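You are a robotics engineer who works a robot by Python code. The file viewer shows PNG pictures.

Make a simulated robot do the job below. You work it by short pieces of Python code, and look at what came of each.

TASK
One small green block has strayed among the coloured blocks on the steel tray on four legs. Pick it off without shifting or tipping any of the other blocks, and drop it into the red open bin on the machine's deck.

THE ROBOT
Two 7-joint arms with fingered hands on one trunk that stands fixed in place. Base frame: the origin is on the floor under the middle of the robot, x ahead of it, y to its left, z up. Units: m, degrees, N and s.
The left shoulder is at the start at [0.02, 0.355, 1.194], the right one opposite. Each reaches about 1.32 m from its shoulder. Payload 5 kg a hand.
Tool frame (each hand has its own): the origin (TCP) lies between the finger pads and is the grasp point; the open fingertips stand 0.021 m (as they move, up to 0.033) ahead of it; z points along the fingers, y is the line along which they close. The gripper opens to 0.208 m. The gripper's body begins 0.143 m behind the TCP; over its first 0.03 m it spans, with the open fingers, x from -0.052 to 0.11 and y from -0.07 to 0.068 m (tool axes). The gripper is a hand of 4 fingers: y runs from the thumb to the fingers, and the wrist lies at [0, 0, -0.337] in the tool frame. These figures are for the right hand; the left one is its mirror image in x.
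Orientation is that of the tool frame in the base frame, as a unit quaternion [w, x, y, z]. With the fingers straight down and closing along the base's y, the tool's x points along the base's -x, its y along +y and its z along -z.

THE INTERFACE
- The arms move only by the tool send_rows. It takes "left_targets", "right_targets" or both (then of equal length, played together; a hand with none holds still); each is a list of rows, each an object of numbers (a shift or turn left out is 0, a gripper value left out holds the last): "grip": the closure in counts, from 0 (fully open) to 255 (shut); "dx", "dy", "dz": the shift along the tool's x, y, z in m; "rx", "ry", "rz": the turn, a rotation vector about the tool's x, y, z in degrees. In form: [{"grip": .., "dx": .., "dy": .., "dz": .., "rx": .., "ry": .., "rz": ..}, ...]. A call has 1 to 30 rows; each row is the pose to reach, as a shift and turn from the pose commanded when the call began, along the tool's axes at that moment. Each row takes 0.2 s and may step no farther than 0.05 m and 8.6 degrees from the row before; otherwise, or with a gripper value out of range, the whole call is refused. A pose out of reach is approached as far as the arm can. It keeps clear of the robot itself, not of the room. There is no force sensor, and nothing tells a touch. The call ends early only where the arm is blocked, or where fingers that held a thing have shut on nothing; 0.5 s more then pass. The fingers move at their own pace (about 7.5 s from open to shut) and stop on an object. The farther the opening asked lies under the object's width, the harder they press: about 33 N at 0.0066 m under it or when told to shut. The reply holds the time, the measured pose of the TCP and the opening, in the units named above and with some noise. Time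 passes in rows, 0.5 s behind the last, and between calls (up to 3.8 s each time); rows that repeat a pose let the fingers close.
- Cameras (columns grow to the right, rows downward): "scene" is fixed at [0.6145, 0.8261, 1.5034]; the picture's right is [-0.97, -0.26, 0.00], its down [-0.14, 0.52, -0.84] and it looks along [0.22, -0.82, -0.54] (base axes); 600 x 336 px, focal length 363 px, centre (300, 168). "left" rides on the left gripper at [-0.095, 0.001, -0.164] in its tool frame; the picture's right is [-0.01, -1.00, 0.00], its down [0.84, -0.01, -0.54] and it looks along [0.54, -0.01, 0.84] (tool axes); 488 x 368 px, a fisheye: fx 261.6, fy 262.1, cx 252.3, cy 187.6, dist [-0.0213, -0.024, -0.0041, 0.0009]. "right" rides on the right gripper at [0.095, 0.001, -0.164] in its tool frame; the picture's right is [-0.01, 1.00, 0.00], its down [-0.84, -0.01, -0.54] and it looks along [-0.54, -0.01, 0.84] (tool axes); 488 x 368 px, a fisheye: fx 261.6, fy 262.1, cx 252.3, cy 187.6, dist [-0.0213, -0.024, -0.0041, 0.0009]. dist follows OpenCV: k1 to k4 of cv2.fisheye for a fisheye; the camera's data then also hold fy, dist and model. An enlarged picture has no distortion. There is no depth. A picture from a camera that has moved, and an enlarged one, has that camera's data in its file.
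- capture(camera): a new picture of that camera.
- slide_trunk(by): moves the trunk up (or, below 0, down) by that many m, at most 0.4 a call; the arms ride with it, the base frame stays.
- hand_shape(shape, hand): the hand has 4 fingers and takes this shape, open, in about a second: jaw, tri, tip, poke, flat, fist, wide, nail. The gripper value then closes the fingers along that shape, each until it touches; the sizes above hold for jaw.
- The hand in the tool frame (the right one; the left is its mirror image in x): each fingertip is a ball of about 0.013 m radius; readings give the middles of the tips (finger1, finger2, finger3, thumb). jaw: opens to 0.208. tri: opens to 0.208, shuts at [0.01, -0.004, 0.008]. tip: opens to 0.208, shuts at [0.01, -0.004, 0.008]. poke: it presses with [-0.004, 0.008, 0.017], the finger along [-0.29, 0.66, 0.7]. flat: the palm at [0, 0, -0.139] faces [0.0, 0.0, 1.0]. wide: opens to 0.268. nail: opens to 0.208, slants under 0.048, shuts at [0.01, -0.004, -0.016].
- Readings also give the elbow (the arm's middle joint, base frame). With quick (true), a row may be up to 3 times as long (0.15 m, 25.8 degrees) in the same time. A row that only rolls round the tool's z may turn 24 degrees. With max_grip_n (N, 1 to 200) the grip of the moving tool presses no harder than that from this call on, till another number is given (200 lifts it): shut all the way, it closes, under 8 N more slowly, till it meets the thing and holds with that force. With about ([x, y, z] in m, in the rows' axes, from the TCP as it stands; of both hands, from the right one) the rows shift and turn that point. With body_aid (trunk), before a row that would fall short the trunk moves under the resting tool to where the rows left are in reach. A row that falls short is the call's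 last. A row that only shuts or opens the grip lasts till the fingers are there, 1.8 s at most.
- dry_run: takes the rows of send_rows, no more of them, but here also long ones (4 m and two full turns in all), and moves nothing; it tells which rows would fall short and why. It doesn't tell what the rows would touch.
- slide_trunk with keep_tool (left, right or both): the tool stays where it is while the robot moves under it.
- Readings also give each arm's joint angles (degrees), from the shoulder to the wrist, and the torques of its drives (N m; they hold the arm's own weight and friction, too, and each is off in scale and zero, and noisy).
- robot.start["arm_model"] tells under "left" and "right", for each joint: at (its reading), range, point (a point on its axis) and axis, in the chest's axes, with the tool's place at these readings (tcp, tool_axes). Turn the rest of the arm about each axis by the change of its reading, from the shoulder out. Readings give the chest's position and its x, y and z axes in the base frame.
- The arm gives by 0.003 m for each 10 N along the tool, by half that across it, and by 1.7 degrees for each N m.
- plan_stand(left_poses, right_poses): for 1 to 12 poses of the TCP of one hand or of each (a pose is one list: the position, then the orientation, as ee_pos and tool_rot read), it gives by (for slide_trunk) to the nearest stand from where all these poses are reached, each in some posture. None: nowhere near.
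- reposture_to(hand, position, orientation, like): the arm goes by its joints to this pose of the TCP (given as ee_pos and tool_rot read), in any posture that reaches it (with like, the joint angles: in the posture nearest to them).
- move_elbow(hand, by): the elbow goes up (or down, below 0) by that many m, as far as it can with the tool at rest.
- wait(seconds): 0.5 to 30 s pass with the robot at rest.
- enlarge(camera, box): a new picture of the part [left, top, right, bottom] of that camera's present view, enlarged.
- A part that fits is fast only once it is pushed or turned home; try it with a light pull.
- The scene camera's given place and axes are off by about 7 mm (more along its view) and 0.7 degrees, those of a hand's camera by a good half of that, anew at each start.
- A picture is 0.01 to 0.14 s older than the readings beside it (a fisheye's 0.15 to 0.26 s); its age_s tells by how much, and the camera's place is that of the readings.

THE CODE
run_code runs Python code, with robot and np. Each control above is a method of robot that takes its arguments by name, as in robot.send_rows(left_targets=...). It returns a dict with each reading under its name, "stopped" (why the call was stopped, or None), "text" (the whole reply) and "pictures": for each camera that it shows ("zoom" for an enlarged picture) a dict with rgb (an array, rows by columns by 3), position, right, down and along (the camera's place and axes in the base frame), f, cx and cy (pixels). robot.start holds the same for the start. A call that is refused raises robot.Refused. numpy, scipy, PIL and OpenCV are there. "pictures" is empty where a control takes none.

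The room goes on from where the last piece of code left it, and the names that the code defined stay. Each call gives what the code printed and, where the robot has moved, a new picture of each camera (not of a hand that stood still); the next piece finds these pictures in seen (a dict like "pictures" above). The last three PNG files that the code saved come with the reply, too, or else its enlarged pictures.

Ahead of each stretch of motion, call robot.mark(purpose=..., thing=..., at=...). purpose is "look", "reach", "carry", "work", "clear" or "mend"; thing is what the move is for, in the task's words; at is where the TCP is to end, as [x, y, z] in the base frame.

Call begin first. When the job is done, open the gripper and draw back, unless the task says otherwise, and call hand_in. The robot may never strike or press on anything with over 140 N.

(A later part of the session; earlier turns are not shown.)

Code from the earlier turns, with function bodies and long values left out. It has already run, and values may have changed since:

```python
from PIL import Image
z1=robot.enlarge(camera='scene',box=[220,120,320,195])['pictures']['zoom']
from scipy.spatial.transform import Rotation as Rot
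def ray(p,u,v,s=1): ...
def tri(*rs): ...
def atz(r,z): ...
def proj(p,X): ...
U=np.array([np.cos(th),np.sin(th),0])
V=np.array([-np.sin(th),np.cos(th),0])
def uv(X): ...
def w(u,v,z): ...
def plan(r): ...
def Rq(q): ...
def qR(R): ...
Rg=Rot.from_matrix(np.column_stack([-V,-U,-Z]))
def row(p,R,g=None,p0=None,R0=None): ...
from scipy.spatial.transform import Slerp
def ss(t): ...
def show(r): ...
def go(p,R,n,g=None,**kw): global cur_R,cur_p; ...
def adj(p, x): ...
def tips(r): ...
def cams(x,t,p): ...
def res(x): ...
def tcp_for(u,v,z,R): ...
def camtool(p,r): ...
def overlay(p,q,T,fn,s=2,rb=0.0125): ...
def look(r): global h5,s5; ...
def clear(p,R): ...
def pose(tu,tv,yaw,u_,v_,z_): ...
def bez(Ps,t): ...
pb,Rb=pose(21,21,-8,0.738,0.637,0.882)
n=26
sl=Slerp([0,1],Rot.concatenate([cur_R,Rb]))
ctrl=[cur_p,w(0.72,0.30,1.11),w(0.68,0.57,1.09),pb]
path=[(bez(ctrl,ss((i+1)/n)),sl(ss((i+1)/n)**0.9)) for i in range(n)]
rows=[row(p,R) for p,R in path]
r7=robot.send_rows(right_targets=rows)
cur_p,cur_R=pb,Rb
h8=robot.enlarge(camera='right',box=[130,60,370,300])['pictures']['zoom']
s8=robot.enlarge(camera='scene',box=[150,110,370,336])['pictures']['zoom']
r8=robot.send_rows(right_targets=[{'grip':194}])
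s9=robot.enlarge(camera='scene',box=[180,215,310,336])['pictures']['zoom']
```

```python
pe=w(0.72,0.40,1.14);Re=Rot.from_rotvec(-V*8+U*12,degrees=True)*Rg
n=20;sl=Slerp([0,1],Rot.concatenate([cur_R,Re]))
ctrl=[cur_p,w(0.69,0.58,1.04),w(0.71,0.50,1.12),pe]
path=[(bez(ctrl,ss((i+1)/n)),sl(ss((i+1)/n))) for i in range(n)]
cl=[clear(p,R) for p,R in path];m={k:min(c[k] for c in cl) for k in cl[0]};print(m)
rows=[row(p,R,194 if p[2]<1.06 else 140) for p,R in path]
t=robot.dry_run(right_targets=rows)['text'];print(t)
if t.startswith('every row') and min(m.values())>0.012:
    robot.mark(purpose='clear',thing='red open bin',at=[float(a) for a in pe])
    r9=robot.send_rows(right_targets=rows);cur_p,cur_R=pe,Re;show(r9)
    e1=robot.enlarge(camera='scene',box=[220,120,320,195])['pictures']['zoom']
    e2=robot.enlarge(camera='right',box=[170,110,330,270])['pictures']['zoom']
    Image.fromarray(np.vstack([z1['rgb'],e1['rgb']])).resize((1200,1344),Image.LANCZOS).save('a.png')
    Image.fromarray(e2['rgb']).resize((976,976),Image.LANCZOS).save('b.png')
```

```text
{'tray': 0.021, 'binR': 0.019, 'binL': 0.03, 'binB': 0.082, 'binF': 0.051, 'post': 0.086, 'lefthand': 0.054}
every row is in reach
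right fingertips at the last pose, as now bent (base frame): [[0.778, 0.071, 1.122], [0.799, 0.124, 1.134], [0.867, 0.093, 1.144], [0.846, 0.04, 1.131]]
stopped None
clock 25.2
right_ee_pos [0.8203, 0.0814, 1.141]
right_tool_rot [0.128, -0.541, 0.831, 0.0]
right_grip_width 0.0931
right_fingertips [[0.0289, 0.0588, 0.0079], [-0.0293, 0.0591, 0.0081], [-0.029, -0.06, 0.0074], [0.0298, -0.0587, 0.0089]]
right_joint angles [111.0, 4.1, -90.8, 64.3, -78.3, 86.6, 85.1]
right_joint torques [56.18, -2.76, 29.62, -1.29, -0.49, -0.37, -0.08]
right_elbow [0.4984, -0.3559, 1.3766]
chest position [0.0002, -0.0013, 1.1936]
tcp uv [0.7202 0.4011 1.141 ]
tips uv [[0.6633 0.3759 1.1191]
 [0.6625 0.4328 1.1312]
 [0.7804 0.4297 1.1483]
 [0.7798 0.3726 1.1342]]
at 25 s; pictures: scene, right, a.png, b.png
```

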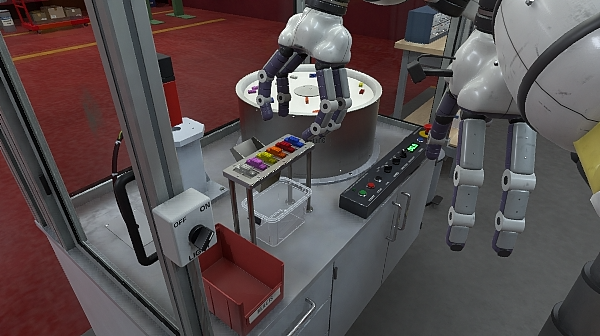

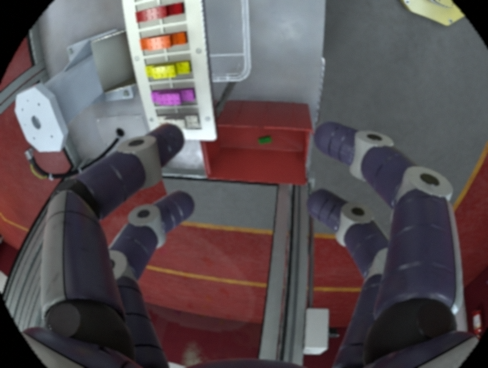

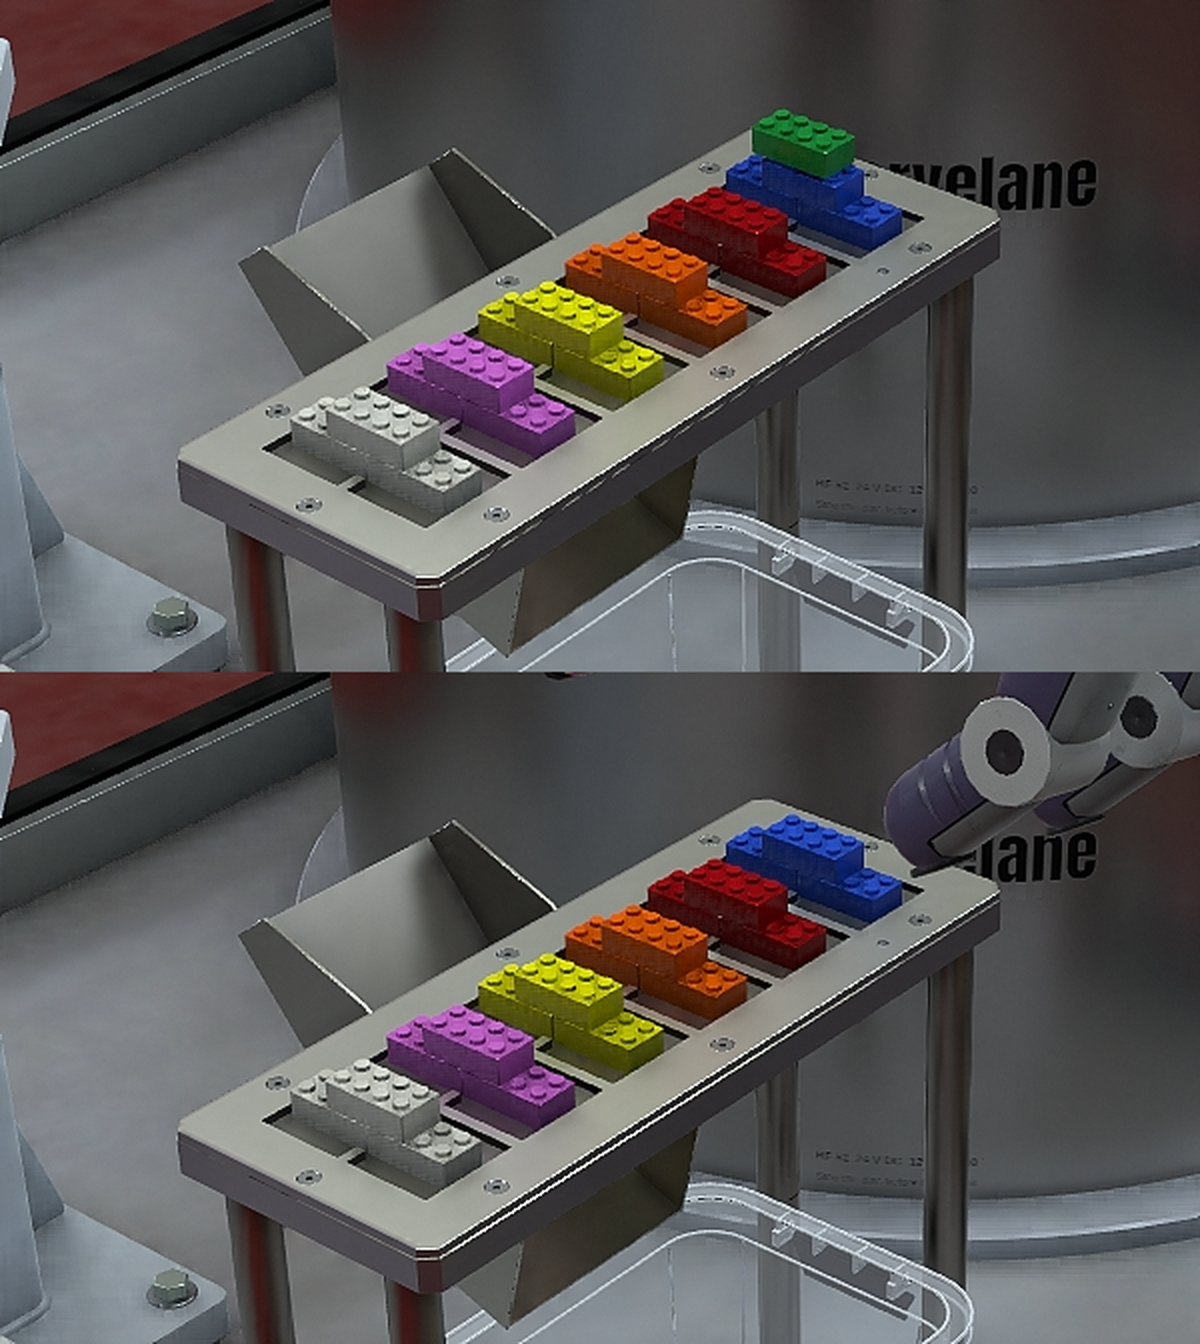

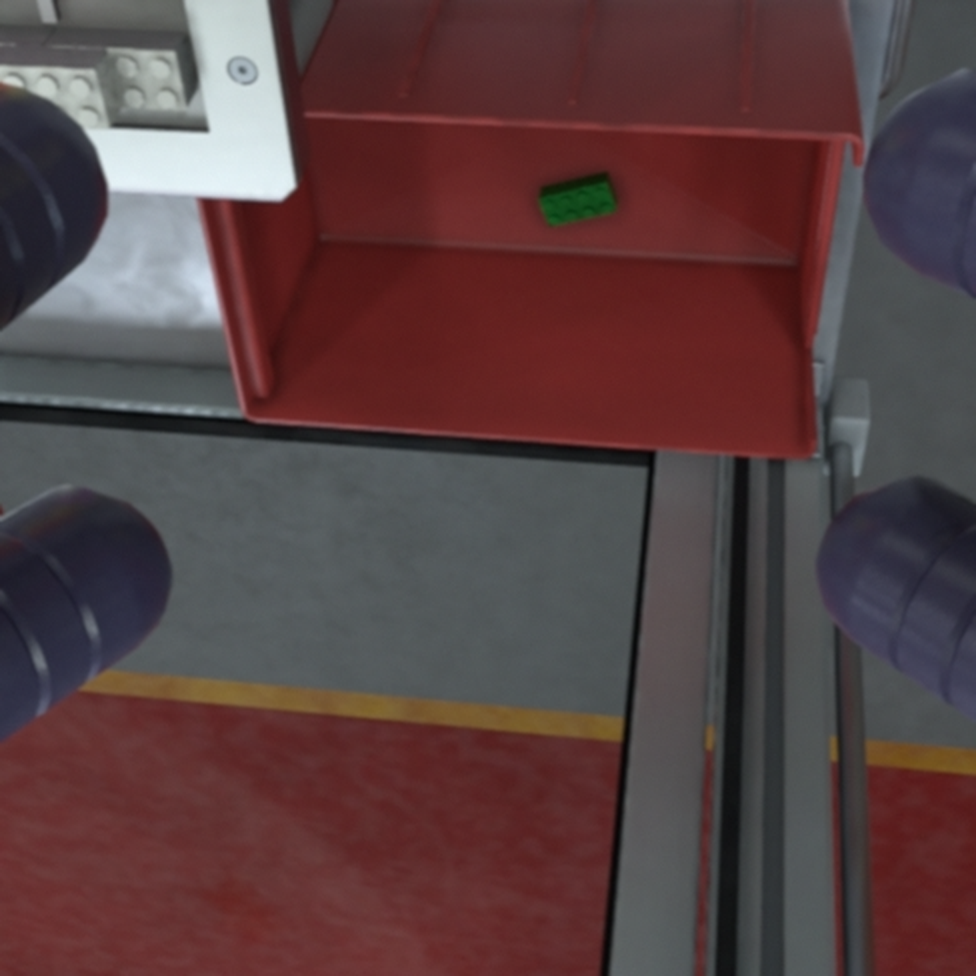

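Request:
hand_in()

```text
Handed in.
```

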